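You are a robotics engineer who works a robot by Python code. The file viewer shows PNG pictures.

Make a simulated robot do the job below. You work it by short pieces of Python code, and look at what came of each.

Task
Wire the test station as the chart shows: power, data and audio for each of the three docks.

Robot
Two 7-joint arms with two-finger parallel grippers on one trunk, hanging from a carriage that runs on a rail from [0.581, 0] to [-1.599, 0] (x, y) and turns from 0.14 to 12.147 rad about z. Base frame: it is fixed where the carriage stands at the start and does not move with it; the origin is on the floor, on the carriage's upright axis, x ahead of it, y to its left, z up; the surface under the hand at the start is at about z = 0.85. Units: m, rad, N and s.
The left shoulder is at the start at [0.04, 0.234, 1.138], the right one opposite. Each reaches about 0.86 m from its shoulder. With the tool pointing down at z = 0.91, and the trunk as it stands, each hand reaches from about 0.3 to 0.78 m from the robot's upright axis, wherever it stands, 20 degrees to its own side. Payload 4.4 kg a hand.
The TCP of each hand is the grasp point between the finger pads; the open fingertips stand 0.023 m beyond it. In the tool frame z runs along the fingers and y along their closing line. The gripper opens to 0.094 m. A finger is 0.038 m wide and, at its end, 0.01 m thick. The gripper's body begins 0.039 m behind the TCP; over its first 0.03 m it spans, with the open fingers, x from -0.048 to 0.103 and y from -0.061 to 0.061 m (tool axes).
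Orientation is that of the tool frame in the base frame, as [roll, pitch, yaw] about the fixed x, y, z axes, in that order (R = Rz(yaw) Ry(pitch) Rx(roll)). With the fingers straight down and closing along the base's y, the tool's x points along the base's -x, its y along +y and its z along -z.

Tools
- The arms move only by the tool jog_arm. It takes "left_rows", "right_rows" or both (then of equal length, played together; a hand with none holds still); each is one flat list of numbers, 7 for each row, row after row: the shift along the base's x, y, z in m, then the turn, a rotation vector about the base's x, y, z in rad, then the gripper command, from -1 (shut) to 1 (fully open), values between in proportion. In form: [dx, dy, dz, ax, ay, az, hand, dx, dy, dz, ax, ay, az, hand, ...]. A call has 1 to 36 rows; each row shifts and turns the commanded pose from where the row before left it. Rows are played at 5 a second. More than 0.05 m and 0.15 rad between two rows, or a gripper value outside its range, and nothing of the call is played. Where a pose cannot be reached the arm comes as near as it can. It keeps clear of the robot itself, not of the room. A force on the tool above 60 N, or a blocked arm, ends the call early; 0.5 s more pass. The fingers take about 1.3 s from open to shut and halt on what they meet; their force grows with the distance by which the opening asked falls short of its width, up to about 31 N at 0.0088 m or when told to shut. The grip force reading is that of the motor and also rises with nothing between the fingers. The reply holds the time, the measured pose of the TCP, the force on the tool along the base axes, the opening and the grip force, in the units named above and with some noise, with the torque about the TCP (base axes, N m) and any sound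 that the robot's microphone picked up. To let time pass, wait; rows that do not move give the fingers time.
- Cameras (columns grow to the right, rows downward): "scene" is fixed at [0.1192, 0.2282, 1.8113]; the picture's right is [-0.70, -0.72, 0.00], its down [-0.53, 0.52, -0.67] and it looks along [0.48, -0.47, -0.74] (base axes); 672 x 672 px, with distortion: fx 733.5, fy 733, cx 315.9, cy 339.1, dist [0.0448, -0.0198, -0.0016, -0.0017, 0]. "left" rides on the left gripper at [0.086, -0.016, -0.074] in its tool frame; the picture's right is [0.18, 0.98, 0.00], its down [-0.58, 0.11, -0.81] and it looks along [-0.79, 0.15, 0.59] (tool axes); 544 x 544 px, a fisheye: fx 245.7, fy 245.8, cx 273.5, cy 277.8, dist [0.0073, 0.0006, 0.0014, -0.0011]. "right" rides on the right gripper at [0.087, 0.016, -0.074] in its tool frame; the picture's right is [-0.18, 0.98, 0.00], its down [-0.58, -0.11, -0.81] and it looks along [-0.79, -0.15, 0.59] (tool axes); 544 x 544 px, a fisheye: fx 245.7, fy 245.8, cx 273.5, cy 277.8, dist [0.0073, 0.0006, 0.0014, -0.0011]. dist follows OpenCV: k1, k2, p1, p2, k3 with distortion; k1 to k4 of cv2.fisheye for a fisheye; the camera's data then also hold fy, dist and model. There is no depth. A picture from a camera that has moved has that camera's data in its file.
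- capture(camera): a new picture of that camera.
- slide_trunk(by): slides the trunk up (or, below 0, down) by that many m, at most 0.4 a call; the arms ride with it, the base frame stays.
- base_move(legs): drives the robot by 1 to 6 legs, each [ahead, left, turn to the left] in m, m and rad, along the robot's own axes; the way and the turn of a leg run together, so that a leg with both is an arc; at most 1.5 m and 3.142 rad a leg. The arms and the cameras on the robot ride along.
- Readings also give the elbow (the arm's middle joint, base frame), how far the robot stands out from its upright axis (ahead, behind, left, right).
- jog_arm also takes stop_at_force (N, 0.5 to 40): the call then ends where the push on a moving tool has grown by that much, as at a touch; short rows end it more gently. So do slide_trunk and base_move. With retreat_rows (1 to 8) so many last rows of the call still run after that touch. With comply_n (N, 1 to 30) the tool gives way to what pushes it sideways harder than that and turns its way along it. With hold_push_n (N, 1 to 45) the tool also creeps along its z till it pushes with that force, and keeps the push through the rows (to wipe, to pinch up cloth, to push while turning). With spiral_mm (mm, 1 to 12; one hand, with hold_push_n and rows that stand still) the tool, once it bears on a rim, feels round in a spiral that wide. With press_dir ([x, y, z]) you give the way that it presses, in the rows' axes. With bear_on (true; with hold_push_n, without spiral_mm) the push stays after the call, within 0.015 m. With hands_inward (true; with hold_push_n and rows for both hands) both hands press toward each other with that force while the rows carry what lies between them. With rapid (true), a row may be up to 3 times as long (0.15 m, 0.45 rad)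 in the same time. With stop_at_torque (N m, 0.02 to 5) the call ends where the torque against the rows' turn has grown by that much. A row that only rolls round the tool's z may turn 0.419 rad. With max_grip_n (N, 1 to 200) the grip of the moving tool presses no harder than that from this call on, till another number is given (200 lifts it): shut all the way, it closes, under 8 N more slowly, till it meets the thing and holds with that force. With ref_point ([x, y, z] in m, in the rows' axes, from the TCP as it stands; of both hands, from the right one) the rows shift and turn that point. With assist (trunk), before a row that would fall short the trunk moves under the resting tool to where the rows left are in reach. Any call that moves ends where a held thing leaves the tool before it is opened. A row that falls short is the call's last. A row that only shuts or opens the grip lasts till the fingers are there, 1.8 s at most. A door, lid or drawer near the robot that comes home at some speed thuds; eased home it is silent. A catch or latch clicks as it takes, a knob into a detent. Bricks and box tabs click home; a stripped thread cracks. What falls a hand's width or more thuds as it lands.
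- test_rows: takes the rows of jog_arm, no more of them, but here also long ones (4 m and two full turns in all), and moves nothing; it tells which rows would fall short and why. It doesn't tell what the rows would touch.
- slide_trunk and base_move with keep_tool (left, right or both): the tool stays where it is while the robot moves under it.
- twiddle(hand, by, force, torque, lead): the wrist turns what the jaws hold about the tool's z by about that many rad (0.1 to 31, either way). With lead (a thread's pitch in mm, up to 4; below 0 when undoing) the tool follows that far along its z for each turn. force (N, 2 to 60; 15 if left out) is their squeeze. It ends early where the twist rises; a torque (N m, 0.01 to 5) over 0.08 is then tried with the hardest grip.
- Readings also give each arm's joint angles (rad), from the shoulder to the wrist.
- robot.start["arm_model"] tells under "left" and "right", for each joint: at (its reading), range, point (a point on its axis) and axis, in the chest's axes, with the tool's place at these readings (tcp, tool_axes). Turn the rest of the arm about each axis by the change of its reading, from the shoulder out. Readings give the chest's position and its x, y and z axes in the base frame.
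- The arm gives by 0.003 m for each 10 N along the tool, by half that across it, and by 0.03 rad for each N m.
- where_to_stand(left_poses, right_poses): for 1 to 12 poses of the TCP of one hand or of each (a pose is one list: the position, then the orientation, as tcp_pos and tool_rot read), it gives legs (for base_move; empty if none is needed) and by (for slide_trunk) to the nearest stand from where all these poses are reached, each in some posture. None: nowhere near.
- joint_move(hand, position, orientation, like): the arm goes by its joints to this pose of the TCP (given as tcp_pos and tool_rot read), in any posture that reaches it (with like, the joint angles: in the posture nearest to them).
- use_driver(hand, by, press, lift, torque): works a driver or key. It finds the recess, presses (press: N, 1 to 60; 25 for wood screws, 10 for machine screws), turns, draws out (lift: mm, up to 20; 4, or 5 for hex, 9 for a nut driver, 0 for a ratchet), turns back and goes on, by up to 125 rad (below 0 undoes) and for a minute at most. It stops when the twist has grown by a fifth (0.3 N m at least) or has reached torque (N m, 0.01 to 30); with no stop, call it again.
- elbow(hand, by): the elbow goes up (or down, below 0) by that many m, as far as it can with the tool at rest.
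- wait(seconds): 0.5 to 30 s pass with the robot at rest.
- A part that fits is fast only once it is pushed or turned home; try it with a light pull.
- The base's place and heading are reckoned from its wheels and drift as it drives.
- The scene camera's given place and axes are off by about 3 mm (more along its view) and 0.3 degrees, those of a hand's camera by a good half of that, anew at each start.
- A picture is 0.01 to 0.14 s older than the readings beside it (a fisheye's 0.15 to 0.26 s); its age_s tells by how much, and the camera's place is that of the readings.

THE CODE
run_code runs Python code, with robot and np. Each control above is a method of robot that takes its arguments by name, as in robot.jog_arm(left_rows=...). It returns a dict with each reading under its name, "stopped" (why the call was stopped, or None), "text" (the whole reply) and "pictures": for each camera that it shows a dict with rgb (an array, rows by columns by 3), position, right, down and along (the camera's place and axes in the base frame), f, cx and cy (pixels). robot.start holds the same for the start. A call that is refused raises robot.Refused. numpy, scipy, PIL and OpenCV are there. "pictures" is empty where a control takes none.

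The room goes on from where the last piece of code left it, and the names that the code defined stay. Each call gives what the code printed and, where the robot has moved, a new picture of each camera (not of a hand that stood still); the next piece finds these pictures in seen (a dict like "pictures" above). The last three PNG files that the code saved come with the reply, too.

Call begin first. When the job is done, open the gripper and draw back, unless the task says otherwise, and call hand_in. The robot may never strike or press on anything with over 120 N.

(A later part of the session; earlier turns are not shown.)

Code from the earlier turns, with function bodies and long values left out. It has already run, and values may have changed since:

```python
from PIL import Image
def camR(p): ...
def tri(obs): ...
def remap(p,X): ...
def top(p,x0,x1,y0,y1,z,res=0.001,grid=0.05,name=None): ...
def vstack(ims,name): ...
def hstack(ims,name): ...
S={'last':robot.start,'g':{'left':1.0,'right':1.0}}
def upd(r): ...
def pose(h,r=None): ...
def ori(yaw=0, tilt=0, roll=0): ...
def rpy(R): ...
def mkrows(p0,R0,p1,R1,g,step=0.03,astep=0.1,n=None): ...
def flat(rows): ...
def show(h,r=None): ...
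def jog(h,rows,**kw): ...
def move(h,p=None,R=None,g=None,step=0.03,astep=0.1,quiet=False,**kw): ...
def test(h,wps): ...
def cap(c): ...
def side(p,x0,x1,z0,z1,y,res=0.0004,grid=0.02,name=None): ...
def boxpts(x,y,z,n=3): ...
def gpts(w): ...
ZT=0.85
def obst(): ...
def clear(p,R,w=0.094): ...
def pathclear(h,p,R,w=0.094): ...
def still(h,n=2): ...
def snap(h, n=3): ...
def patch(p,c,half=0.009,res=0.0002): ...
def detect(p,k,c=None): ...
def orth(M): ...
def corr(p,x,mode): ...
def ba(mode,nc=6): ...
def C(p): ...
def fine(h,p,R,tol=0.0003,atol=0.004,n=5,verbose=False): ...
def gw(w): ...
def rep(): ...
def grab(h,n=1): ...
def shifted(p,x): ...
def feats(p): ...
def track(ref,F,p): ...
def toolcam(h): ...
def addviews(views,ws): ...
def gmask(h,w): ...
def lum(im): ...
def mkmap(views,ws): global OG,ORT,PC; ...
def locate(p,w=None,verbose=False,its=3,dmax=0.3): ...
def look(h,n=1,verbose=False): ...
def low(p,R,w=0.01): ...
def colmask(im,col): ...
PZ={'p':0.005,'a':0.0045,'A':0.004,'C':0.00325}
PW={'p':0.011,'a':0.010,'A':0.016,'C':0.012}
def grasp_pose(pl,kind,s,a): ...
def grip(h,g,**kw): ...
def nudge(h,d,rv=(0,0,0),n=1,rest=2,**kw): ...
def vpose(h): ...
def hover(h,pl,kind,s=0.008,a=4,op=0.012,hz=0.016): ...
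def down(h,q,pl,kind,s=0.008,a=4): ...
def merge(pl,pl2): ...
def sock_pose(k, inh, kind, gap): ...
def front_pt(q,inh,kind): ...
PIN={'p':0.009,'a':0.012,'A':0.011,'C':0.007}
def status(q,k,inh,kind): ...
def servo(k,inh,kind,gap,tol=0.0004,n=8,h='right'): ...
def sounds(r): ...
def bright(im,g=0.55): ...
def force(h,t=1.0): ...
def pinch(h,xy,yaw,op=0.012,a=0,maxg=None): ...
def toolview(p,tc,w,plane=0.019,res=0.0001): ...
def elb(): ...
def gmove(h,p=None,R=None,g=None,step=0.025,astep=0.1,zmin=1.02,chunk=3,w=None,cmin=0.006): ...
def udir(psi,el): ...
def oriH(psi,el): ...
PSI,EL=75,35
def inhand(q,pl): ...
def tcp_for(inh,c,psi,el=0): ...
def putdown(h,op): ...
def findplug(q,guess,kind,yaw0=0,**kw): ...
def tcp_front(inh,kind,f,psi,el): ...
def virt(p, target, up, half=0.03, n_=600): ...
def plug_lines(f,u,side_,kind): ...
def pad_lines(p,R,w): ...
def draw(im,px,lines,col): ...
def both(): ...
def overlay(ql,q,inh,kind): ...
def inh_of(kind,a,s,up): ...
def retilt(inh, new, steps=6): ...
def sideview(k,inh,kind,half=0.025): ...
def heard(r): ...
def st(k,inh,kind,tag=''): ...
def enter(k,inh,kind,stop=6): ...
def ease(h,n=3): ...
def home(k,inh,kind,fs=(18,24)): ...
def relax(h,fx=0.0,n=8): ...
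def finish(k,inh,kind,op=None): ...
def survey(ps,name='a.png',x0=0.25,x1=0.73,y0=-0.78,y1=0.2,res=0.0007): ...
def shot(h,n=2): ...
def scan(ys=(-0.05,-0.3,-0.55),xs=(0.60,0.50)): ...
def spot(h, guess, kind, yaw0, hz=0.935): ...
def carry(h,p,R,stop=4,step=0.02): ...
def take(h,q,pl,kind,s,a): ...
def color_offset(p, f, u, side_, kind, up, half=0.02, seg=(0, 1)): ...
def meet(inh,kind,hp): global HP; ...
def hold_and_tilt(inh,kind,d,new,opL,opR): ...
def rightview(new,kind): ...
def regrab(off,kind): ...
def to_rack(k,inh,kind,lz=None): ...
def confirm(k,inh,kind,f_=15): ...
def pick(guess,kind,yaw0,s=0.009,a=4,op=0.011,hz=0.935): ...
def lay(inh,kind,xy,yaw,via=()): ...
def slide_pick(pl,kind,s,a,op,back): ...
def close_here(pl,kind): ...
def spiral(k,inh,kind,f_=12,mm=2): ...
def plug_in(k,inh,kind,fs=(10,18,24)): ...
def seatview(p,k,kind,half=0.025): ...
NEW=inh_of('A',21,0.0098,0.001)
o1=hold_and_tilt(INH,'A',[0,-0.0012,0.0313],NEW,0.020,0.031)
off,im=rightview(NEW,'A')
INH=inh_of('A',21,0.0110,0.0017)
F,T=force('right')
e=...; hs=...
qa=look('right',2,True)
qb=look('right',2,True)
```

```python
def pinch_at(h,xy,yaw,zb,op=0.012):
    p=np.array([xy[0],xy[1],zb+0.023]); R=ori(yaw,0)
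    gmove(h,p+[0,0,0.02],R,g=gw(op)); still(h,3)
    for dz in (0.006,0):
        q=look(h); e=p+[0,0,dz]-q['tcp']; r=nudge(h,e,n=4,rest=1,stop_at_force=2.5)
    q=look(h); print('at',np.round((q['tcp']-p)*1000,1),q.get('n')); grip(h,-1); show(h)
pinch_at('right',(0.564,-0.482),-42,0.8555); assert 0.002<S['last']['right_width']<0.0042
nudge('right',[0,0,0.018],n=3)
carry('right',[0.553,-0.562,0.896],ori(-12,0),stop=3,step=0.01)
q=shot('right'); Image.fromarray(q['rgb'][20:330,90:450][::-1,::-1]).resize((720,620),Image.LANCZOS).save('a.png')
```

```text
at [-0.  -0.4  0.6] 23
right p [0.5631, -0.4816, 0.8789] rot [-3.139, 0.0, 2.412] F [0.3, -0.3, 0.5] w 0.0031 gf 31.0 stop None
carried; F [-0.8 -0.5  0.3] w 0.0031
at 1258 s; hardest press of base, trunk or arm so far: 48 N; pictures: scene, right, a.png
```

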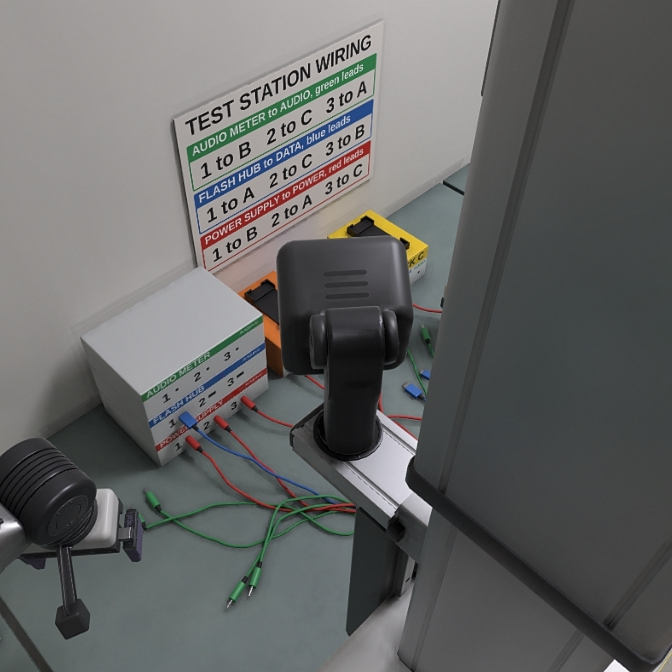

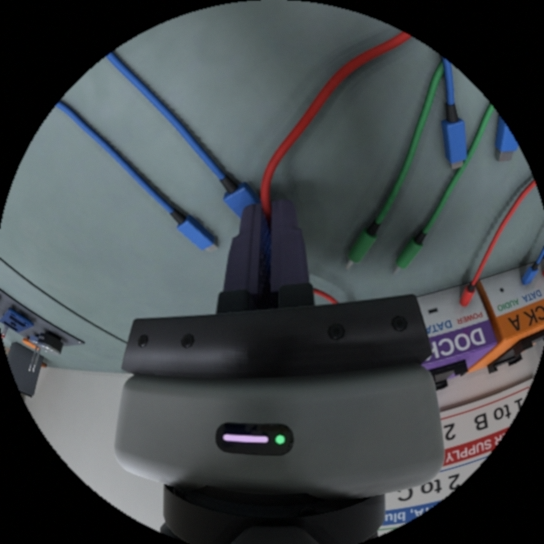

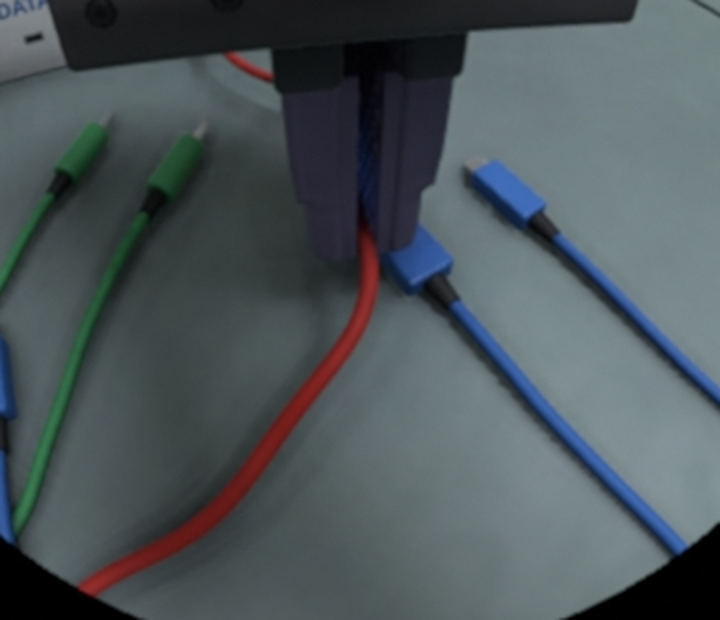

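```python
nudge('right',[-0.004,0.002,-0.011],n=4,rest=1,stop_at_force=2.5); grip('right',gw(0.014)); nudge('right',[0,0,0.04],n=4)
gmove('right',[0.61,-0.52,0.94],ori(0,-5),g=1); qb=look('right',2,True)
gmove('right',[0.56,-0.44,0.94],ori(0,-5),g=1); qa=look('right',2,True); qa['w']=qb['w']=0.094
survey([qa,qb],x0=0.42,x1=0.70,y0=-0.65,y1=-0.33,res=0.00035)
```

```text
locate n 25 med px 0.06 tcp shift mm [0.1 0.4 1.1] rot mrad [-2.8 -2.7  0.4]
locate: too few 1
at 1266 s; hardest press of base, trunk or arm so far: 48 N; pictures: scene, right, a.png
```

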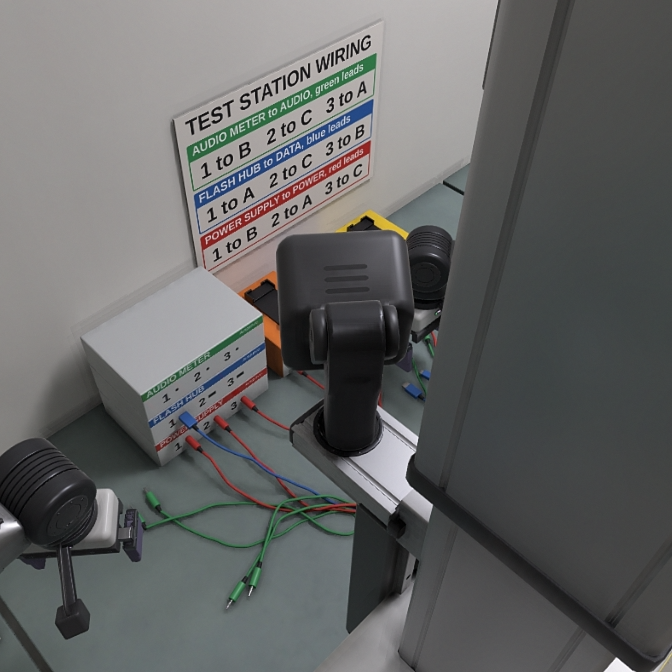

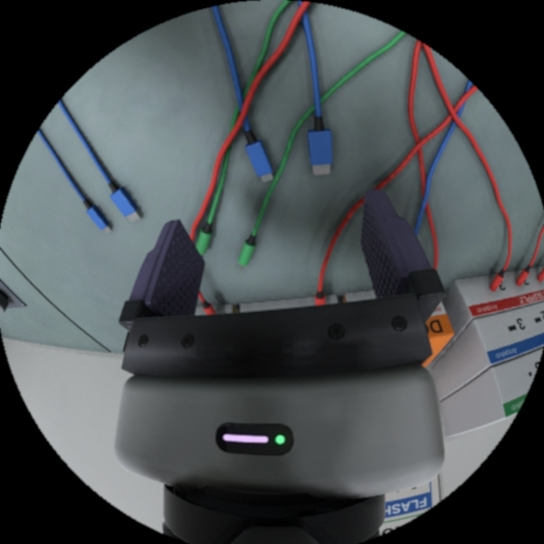

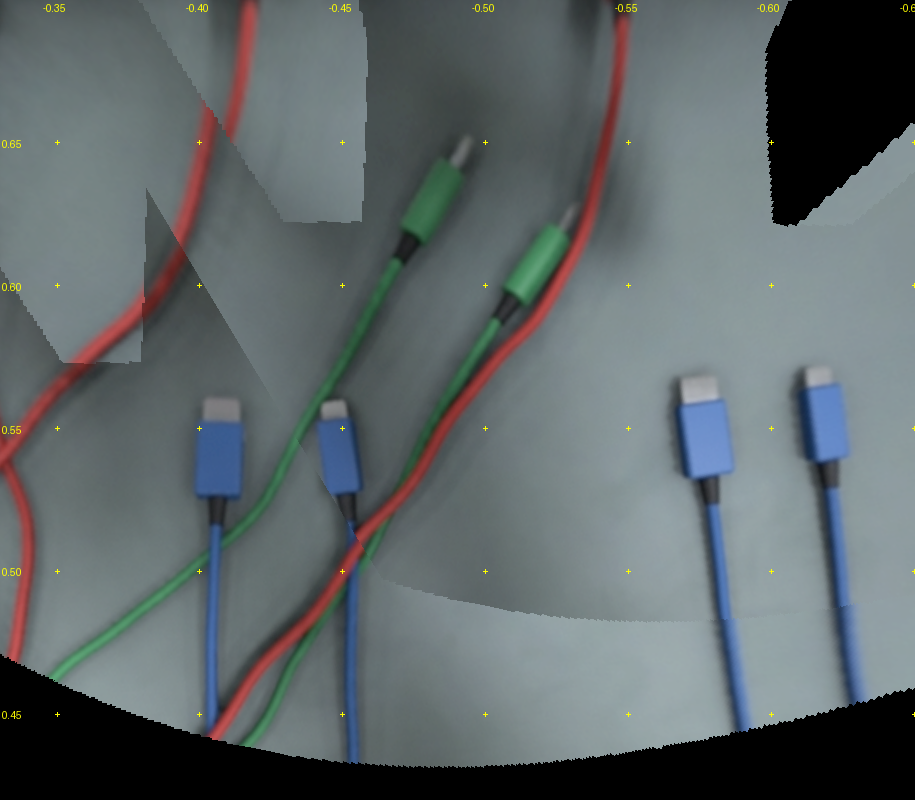

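```python
gmove('right',[0.48,-0.40,0.94],ori(0,-12),g=1); qc=shot('right')
survey([qa,qb,qc],x0=0.33,x1=0.60,y0=-0.60,y1=-0.22,res=0.00035); elb()
```

```text
elbows [0.4707, 0.4853, 1.1795] [0.2626, -0.6053, 1.1245]
at 1268 s; hardest press of base, trunk or arm so far: 48 N; pictures: scene, right, a.png
```

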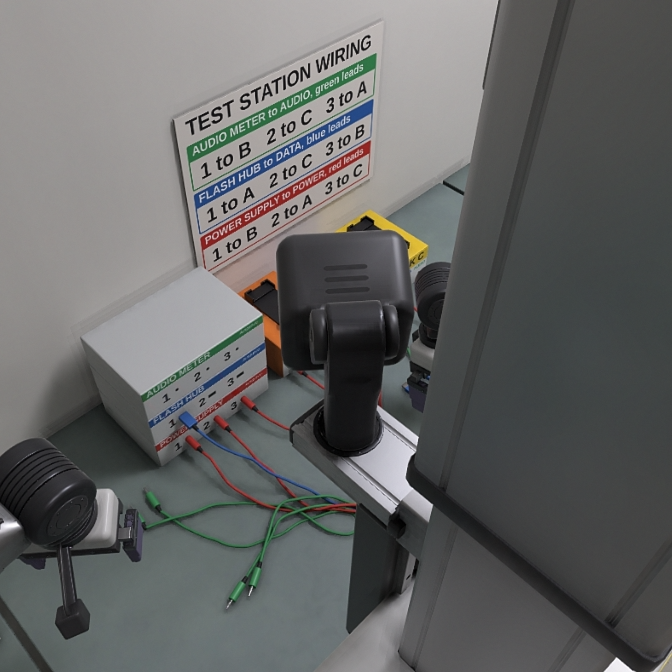

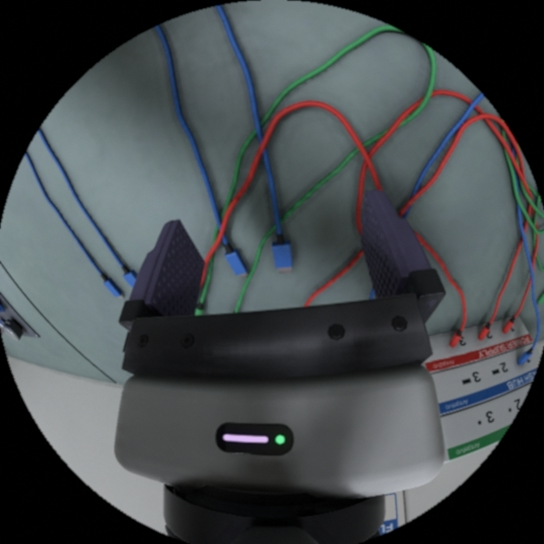

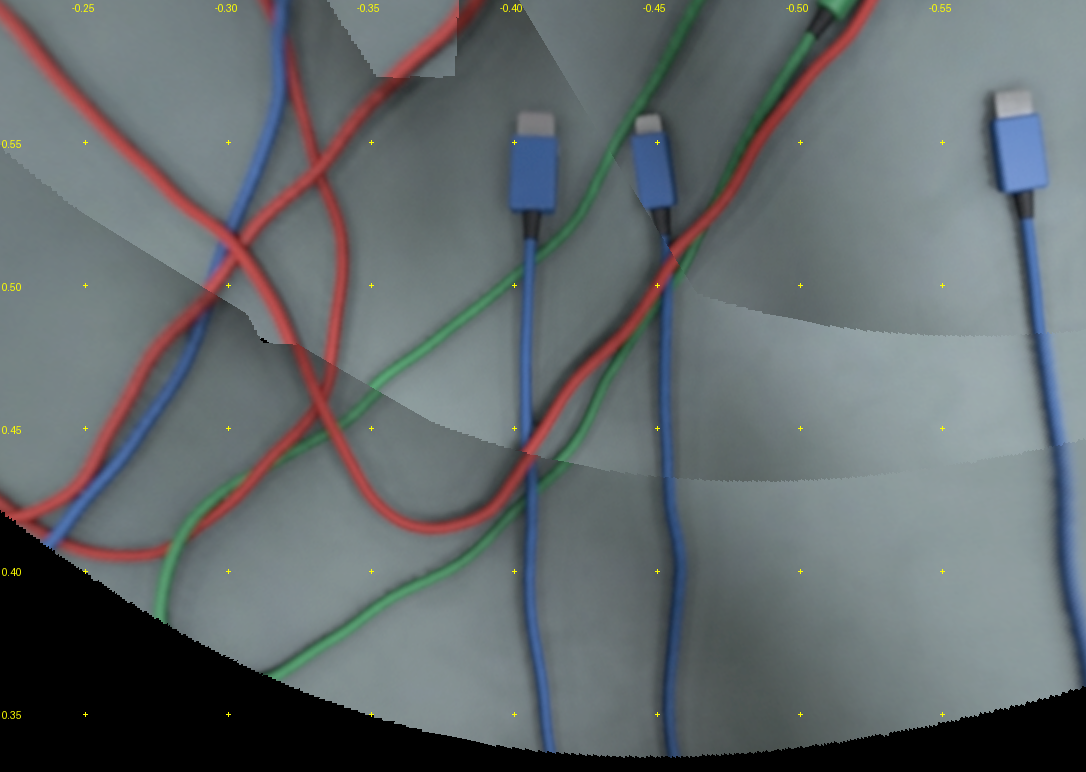

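```python
def regrip_on_bench(inh,kind,xy,yaw,s,a,via=(),op=None):
    op=op or PW[kind]+0.010
    for c,y in via: carry('right',*tcp_for(inh,c,y))
    c=np.array([xy[0],xy[1],ZT+PZ[kind]])
    carry('right',*tcp_for(inh,c+[0,0,0.028],yaw)); move('right',*tcp_for(inh,c+[0,0,0.007],yaw),step=0.006,quiet=True)
    putdown('right',op); q=look('right',2); pl,im=findplug(q,c,kind,yaw); print(pl,q.get('n'))
    assert pl is not None and np.linalg.norm(pl['c']-c)<0.012 and abs(pl['yaw']-yaw)<15
    p,R=grasp_pose(pl,kind,s,a); gmove('right',p+[0,0,0.005],R,step=0.004,astep=0.06,cmin=0.002); q=look('right',2)
    pl2,im2=findplug(q,pl['c'],kind,yaw); print(pl2); hstack([im,im2],'c.png')
    assert pl2 is not None and np.linalg.norm(pl2['c']-pl['c'])<0.005
    pl2['yaw']=(pl['yaw']+pl2['yaw'])/2
    inh=take('right',q,pl2,kind,s,a); w=S['last']['right_width']; assert abs(w-(PW[kind]-0.001))<0.0018,w
    return inh
PZ['A']=0.0038
INH=pick((0.539,-0.406),'A',0,s=-0.020,a=0,op=0.007)
nudge('right',[0,0,0.04],n=4)
carry('right',*tcp_for(INH,[0.59,-0.32,0.90],25)); carry('right',*tcp_for(INH,[0.625,-0.252,0.885],25))
q=shot('right'); top(q,0.52,0.70,-0.34,-0.16,0.855,res=0.0003,grid=0.02,name='a.png')
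```

```text
{'c': array([ 0.5369, -0.4057,  0.8538]), 'yaw': -1.6, 'L': 0.0276, 'W': 0.0172} n 5
clear at grasp [(0.0, 'finger', 'table'), (0.06, 'body', 'table'), (0.066, 'box', 'table')]
locate: too few 2
{'c': array([ 0.5351, -0.4068,  0.8538]), 'yaw': 0.0, 'L': 0.029, 'W': 0.0178} 0
STOPPED stopped in row 5 (right hand): the force on the tool changed by as much as was asked; the commanded pose now lies on the row's line, as far along as the tool got
locate: too few 3
down: tcp err mm [-0.4  1.9  3.7] n 0 F [-0.4, 1.0, 0.2]
locate: too few 3
right p [0.5505, -0.4053, 0.8766] rot [-3.138, -0.003, 3.11] F [-0.1, -0.3, -0.3] w 0.0148 gf 30.9 stop None
NOT ON BENCH?
in hand c mm [13.5  0.  22.8] tilt -0.2 lowest 0.8535
STOPPED stopped in row 1 (right hand): the held thing left the tool; the commanded pose is now the measured one
Traceback (most recent call last):
  File "code87", line 18, in <module>
    carry('right',*tcp_for(INH,[0.59,-0.32,0.90],25)); carry('right',*tcp_for(INH,[0.625,-0.252,0.885],25))
    ~~~~~^^^^^^^^^^^^^^^^^^^^^^^^^^^^^^^^^^^^^^^^^^^^
  File "code54", line 6, in carry
    r=jog(h,rows[i:i+6],stop_at_force=stop); assert not r['stopped'],r['stopped']
                                                    ^^^^^^^^^^^^^^^^
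AssertionError: stopped in row 1 (right hand): the held thing left the tool; the commanded pose is now the measured one
at 1280 s; hardest press of base, trunk or arm so far: 48 N; pictures: scene, right, b.png
```

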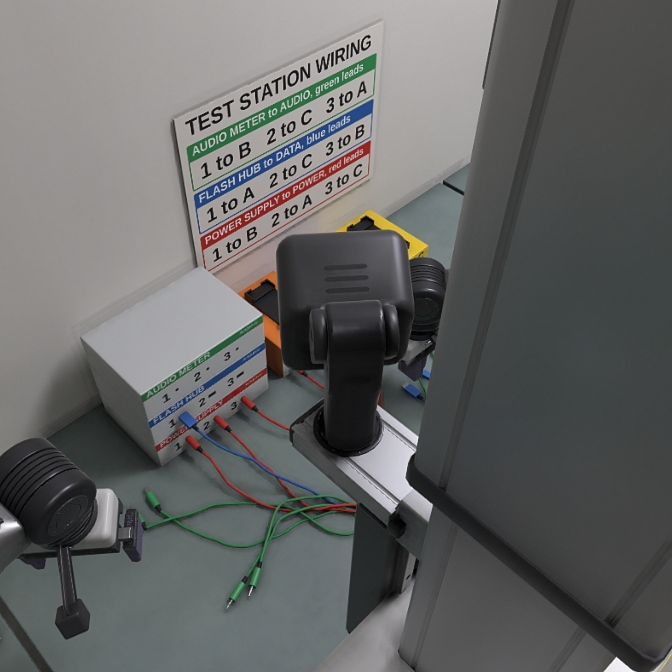

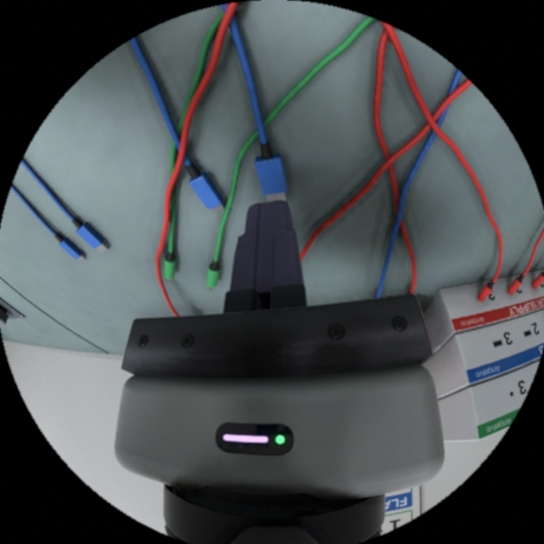

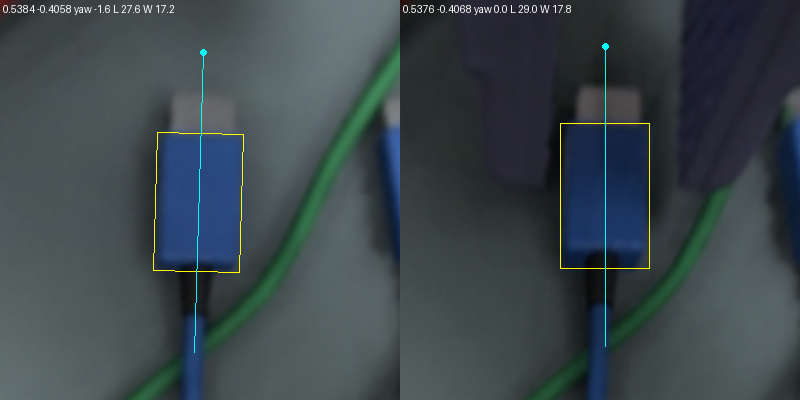

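```python
def take(h,q,pl,kind,s,a):
    qd=down(h,q,pl,kind,s,a); lo=low(qd['tcp'],qd['R'])
    if lo>ZT+0.0018:
        nudge(h,[0,0,0.02],n=3); raise AssertionError('fingers not on the bench: %.4f'%lo)
    grip(h,-1); qg=look(h,2); show(h)
    lo=low(qg['tcp'],qg['R']); pl=dict(pl); pl['c']=pl['c'].copy(); pl['c'][2]=lo+PZ[kind]+0.0002
    inh=inhand(qg,pl); print('in hand c mm',np.round(inh['c']*1000,1),'tilt %.1f'%np.degrees(np.arctan2(inh['u'][2],-inh['u'][0])),'lowest %.4f'%lo); return inh
gmove('right',[0.60,-0.41,0.93],ori(0,3),g=gw(0.08)); q=look('right',2,True)
top(q,0.49,0.66,-0.51,-0.33,0.853,res=0.00025,grid=0.02,name='a.png'); pl,im=findplug(q,(0.54,-0.406),'A',0); print(pl)
```

```text
locate n 10 med px 0.08 tcp shift mm [0.6 1.6 1.1] rot mrad [0.1 0.3 0. ]
{'c': array([ 0.5378, -0.4046,  0.8538]), 'yaw': -2.0, 'L': 0.0275, 'W': 0.0171}
at 1281 s; hardest press of base, trunk or arm so far: 48 N; pictures: scene, right, a.png
```

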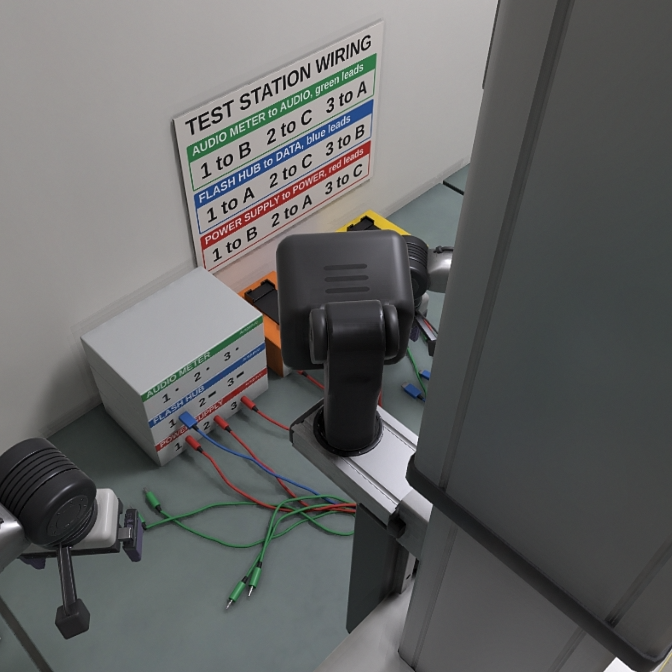

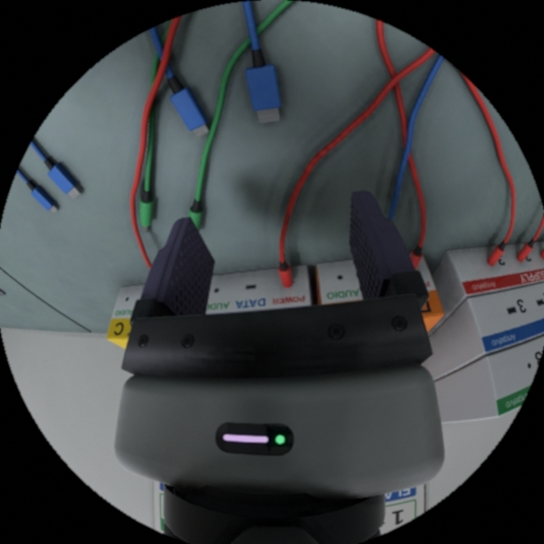

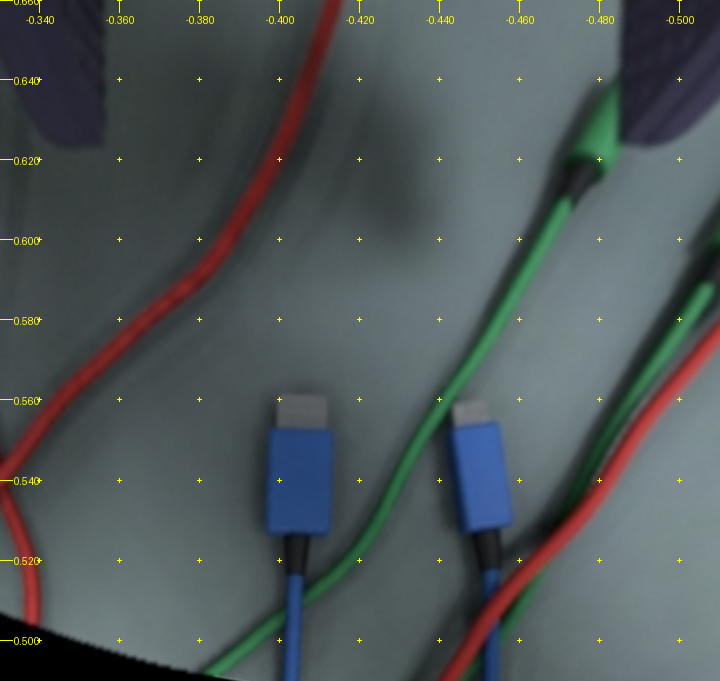

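```python
q=slide_pick(pl,'A',-0.016,0,0.023,-0.017)
assert low(q['tcp'],q['R'])<ZT+0.003
INH=close_here(pl,'A'); assert abs(S['last']['right_width']-0.0148)<0.001
assert low(*pose('right'))<ZT+0.002
nudge('right',[0,0,0.04],n=4); show('right')
carry('right',*tcp_for(INH,[0.59,-0.32,0.90],25)); carry('right',*tcp_for(INH,[0.625,-0.252,0.885],25))
ql=shot('left'); q=shot('right'); top(q,0.52,0.70,-0.34,-0.16,0.855,res=0.0003,grid=0.02,name='a.png')
```

```text
STOPPED stopped in row 20 (right hand): the force on the tool changed by as much as was asked; the commanded pose now lies on the row's line, as far along as the tool got
locate: too few 3
touch [-0.3  0.7  0.7]
locate: too few 3
locate: too few 1
slid [ 0.7 -1.2  2.6]
STOPPED stopped in row 4 (right hand): the force on the tool changed by as much as was asked; the commanded pose now lies on the row's line, as far along as the tool got
locate: too few 1
right p [0.5475, -0.406, 0.8733] rot [-3.141, 0.005, 3.106] F [0.0, -0.3, -0.6] w 0.0149 gf 31.1 stop None
in hand c mm [ 9.9  0.  19.1] tilt 0.3 lowest 0.8502
right p [0.5469, -0.406, 0.915] rot [-3.141, 0.005, 3.106] F [0.0, -0.3, -0.5] w 0.0149 gf 31.3 stop None
carried; F [-0.1  0.6  0.1] w 0.0149
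carried; F [-0.3 -0.3 -1.6] w 0.0149
at 1309 s; hardest press of base, trunk or arm so far: 48 N; pictures: scene, right, a.png
```

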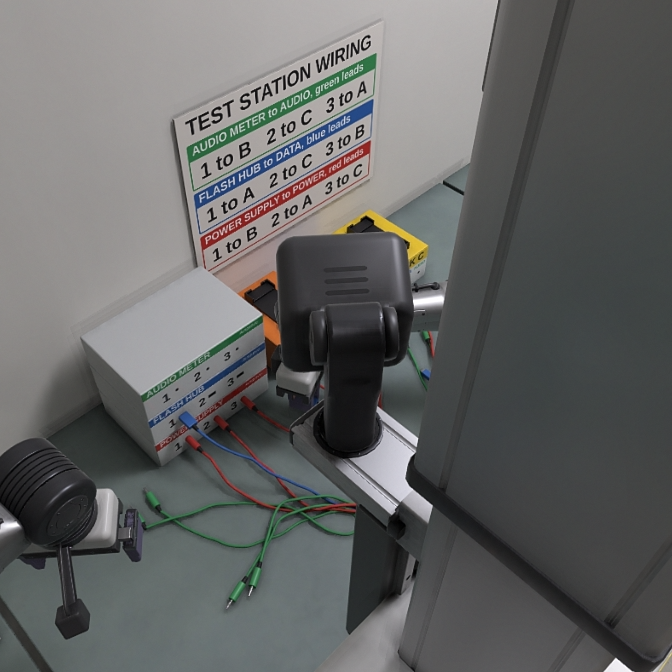

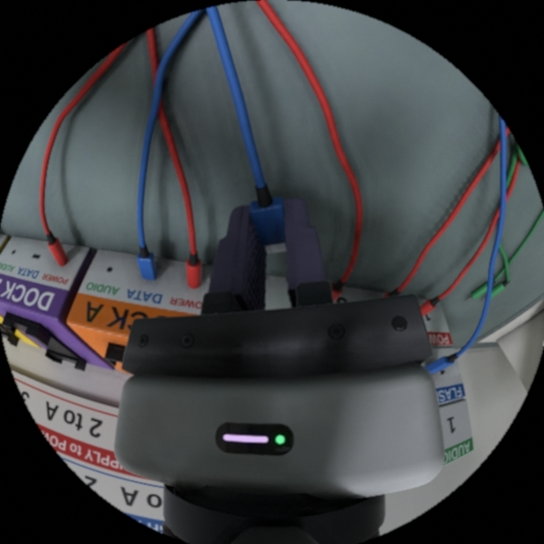

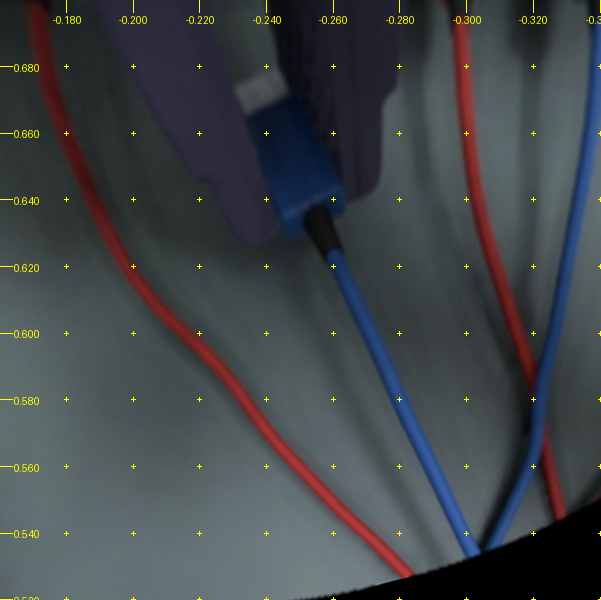

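```python
INH=regrip_on_bench(INH,'A',(0.628,-0.254),25,0.0105,2)
nudge('right',[-0.005,0,0.045],n=4)
hp=[0.565,-0.19,0.99]
carry('right',*tcp_front(INH,'A',[0.60,-0.23,0.95],50,15)); carry('right',*tcp_front(INH,'A',hp,PSI,EL)); elb()
hstack(meet(INH,'A',hp),'a.png')
```

```text
carried; F [0.1 0.6 0. ] w 0.0149
STOPPED stopped in row 9 (right hand): the force on the tool changed by as much as was asked; the commanded pose now lies on the row's line, as far along as the tool got
{'c': array([ 0.6261, -0.2536,  0.8538]), 'yaw': 26.3, 'L': 0.03, 'W': 0.018} 43
{'c': array([ 0.6252, -0.2539,  0.8538]), 'yaw': 24.2, 'L': 0.0308, 'W': 0.0183}
STOPPED stopped in row 8 (right hand): the force on the tool changed by as much as was asked; the commanded pose now lies on the row's line, as far along as the tool got
down: tcp err mm [-0.8  0.  -0.2] n 33 F [0.1, -1.2, 1.0]
right p [0.6086, -0.2636, 0.8729] rot [3.141, 0.033, -2.7] F [0.1, 0.5, -0.6] w 0.015 gf 30.7 stop None
in hand c mm [-17.3   0.   20.3] tilt 2.1 lowest 0.8498
carried; F [-0.2 -0.6 -0.4] w 0.015
carried; F [ 0.4 -1.  -0.9] w 0.015
elbows [0.4734, 0.4854, 1.1793] [0.3392, -0.579, 1.0776]
elbows [0.5585, 0.2948, 1.0619] [0.3364, -0.5774, 1.0799]
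plug front in left tool mm [-1.5  1.  45.4] axis [-0.002 -0.002 -1.   ]
at 1344 s; hardest press of base, trunk or arm so far: 48 N; pictures: scene, right, left, c.png, a.png
```

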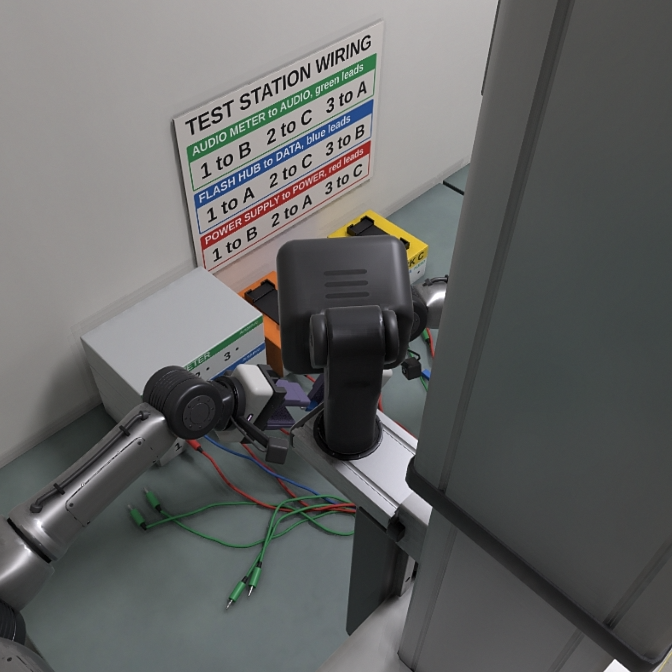

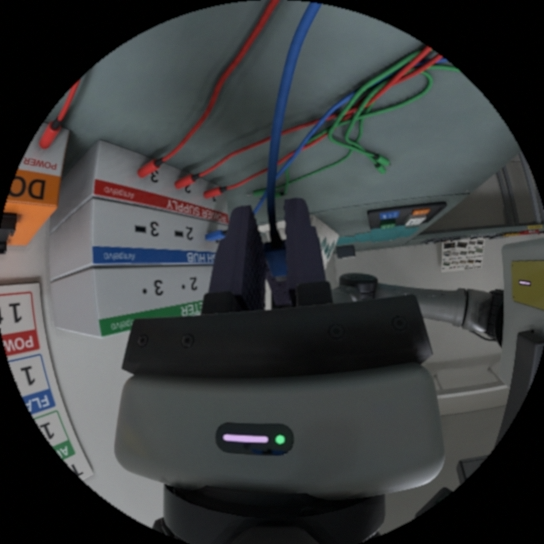

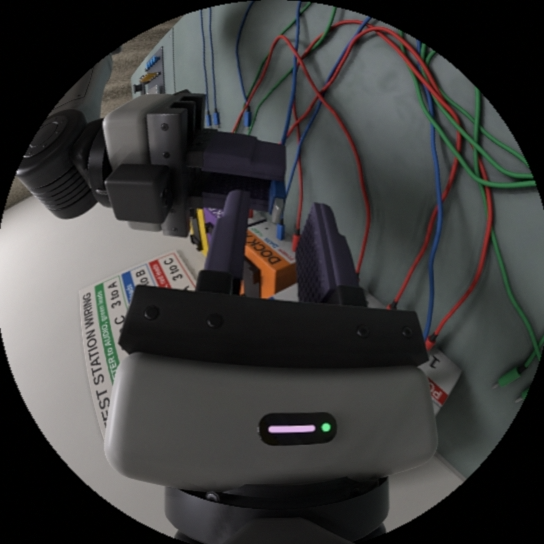

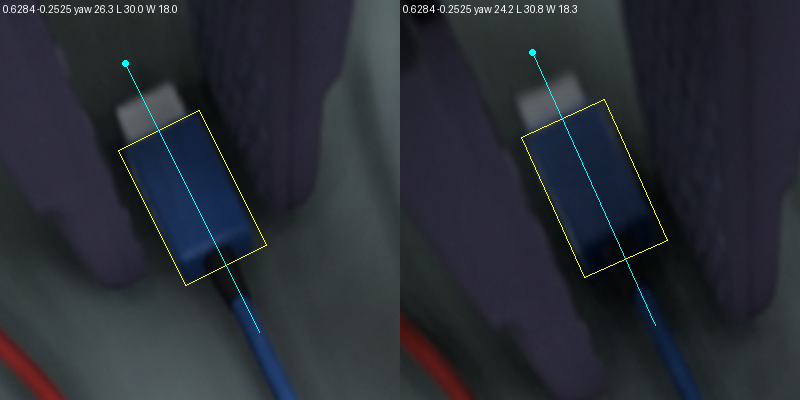

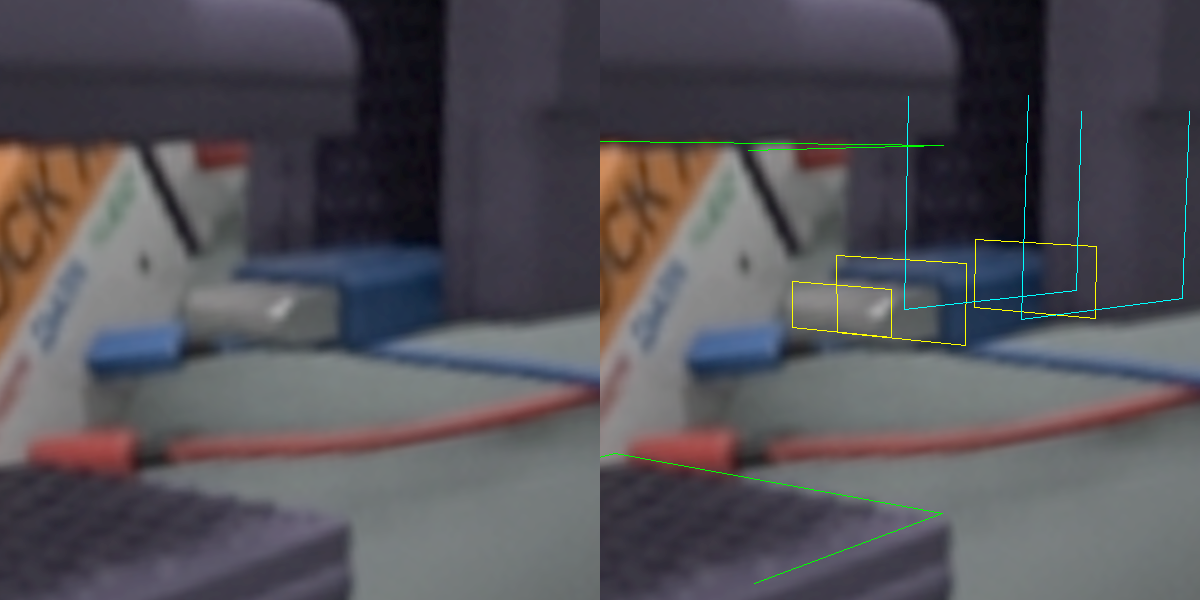

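```python
def to_rack(k,inh,kind,lp,lt=20):
    p,R=sock_pose(k,inh,kind,0.035); print(clear(*sock_pose(k,inh,kind,-0.001),0.02))
    carry('right',p+[-0.015,0,0.02],R); carry('right',p,R); elb()
    gmove('left',lp,ori(-78,lt)); elb()
    servo(k,inh,kind,PIN[kind]+0.007,tol=0.001,n=3)
    return sideview(k,inh,kind)
NEW=inh_of('A',21,0.0112,0.001)
o1=hold_and_tilt(INH,'A',[0,0.0013,0.0302],NEW,0.020,0.031); elb()
off,im=rightview(NEW,'A'); hstack([o1,im],'b.png'); assert abs(off)<0.003
regrab(off,'A'); INH=inh_of('A',21,0.0115,0.0012)
hstack(to_rack('d3',INH,'A',[0.628,-0.045,1.005],25),'a.png')
```

```text
plug front in left tool mm [-1.4 -0.6 16.5] axis [-0.002 -0.002 -1.   ]
left p [0.5688, -0.1764, 0.9994] rot [-2.181, 0.008, 2.88] F [0.4, -0.6, 0.3] w 0.0068 gf 31.1 stop None
right p [0.5572, -0.2254, 0.9886] rot [-3.137, 0.645, -1.829] F [-0.1, 1.5, -1.1] w 0.015 gf 30.8 stop None
left p [0.5689, -0.1763, 0.9993] rot [-2.181, 0.008, 2.88] F [0.5, 0.4, 0.0] w 0.0068 gf 31.2 stop None
elbows [0.563, 0.2769, 1.0523] [0.2939, -0.5942, 1.076]
plug lies -2.1 mm to the right
right p [0.5543, -0.224, 0.9807] rot [3.141, 0.977, -1.837] F [4.0, -1.0, 0.3] w 0.0148 gf 31.2 stop None
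[(0.0071, 'box', 'rack'), (0.0105, 'finger', 'rack'), (0.0245, 'body', 'rack')]
carried; F [-0.1  0.3  0. ] w 0.0148
carried; F [-0.7 -0.3  0.3] w 0.0148
elbows [0.5233, 0.4184, 1.1086] [0.46, -0.4782, 1.0281]
elbows [0.5586, 0.3422, 1.1232] [0.4586, -0.4811, 1.031]
  servo gap/dy/dz mm [35.75  1.55 -0.42] rot mrad [-1. -4.  0.] n 80
  servo gap/dy/dz mm [16.68  0.11 -0.23] rot mrad [-2. -4. -0.] n 86
locate n 33 med px 0.09 tcp shift mm [-0.9  1.6  0.6] rot mrad [-1.9  0.4  4.9]
locate n 86 med px 0.08 tcp shift mm [-0.4  0.9  0.2] rot mrad [-0.7 -0.6 -1.3]
status mm [16.8  0.1 -0.2]
at 1380 s; hardest press of base, trunk or arm so far: 48 N; pictures: scene, right, left, b.png, a.png
```

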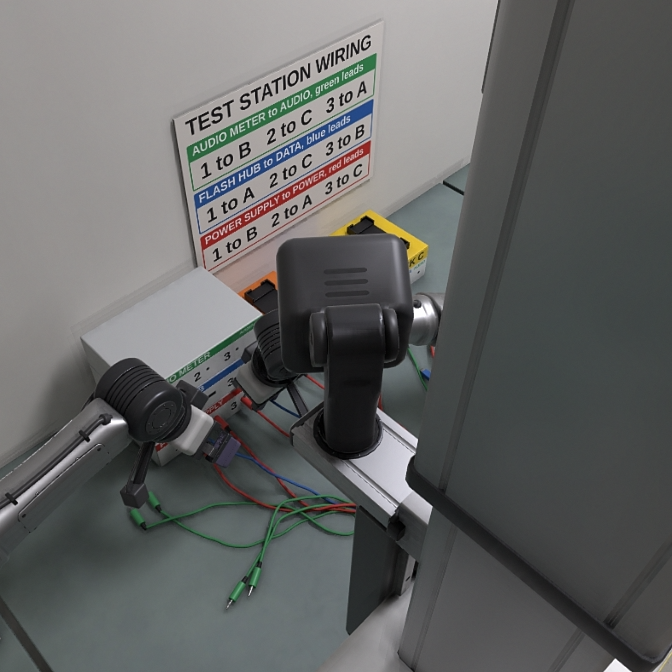

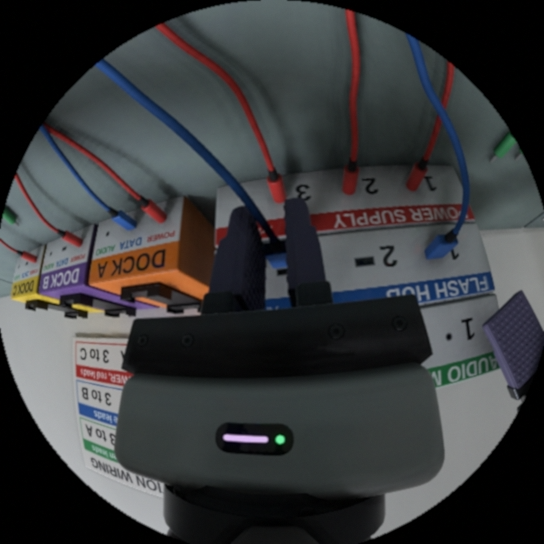

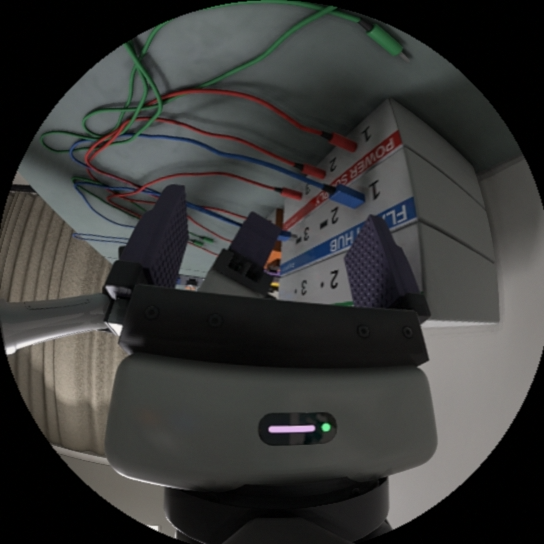

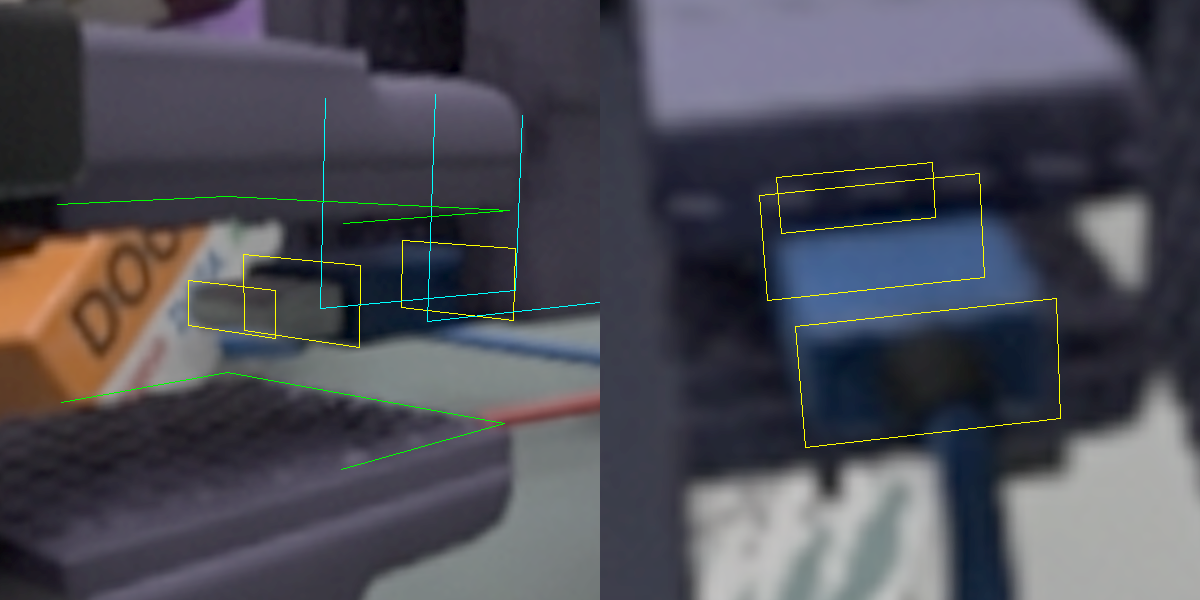

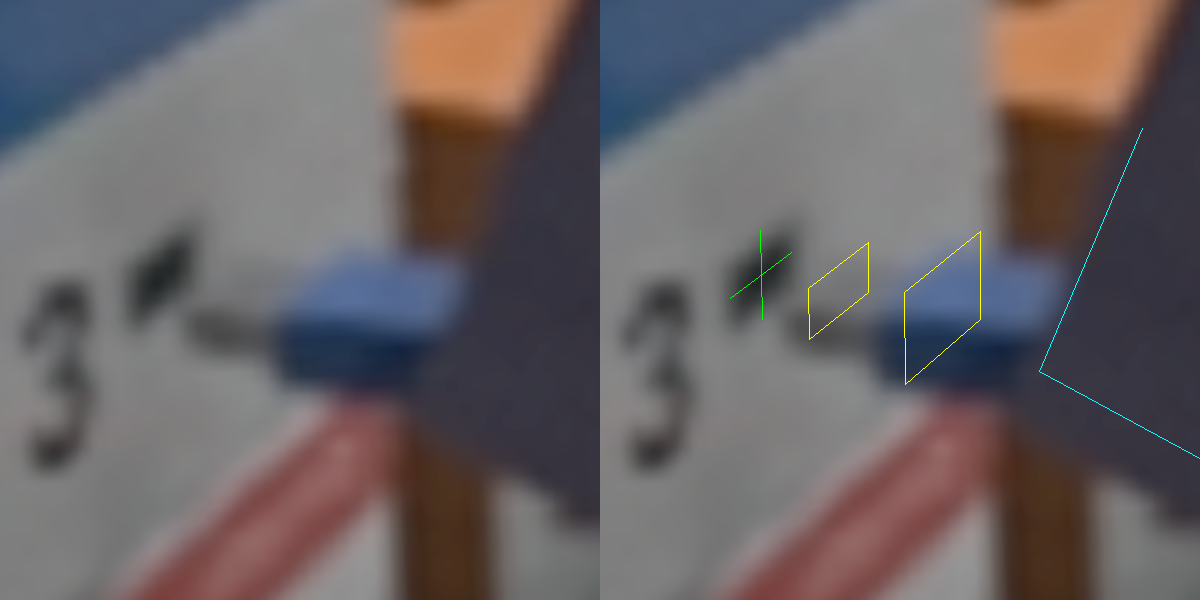

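```python
def plug_in(k,inh,kind,fs=(8,14,20)):
    e,hs=enter(k,inh,kind,stop=5); F,T=force('right'); inside=e[0]<PIN[kind]-0.0018 or max(abs(F[1:]))>=1.8
    if not hs and not inside: e,hs=spiral(k,inh,kind); inside=e[0]<PIN[kind]-0.0018
    if not hs and inside: e,hs=home(k,inh,kind,fs)
    if hs: e=confirm(k,inh,kind,18)
    return bool(hs) and abs(e[0])<0.0025
INH=inh_of('A',21,0.0136,-0.0001)
ok=plug_in('d3',INH,'A'); print(ok)
hstack(sideview('d3',INH,'A'),'b.png')
if ok:
    finish('d3',INH,'A'); gmove('left',[0.56,0.15,1.06],ori(-40,10))
    gmove('right',[0.57,-0.25,1.01],ori(0,10)); gmove('right',[0.62,-0.42,0.97],ori(0,0),g=1,step=0.04)
    qa=shot('right'); gmove('right',[0.54,-0.47,0.95],ori(0,-8)); qb=shot('right')
    survey([qa,qb],x0=0.40,x1=0.71,y0=-0.65,y1=-0.28,res=0.0004)
```

```text
servo gap/dy/dz mm [14.68  0.09 -1.55] rot mrad [-2. -4. -0.] n 86
  servo gap/dy/dz mm [11.12 -0.5   0.41] rot mrad [-2. -4. -0.] n 90
  servo gap/dy/dz mm [11.16 -0.58  0.36] rot mrad [-1. -4. -0.] n 90
  servo gap/dy/dz mm [10.44  0.04  0.29] rot mrad [-2. -4. -0.] n 90
STOPPED stopped in row 7 (right hand): the force on the tool changed by as much as was asked; the commanded pose now lies on the row's line, as far along as the tool got
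[]
entered gap/dy/dz [7.8 0.5 0.2] F [-0.1, -1.6, 0.1] n 91
8 []
pressed gap/dy/dz [6.7 0.2 0.2] F [-7.9, -1.7, -0.1] n 90
14 []
pressed gap/dy/dz [2.8 0.2 0.2] F [-9.2, -1.9, 0.6] n 92
20 []
pressed gap/dy/dz [ 0.9  0.3 -0.1] F [-21.8, -1.9, 2.7] n 94
False
locate n 32 med px 0.08 tcp shift mm [ 0.1 -0.4  0.6] rot mrad [-3.5  0.3  4.5]
locate n 94 med px 0.08 tcp shift mm [-0.8  1.  -0.7] rot mrad [-1.9 -0.3 -2.4]
status mm [ 0.9  0.3 -0.1]
at 1402 s; hardest press of base, trunk or arm so far: 48 N; pictures: scene, right, left, b.png
```

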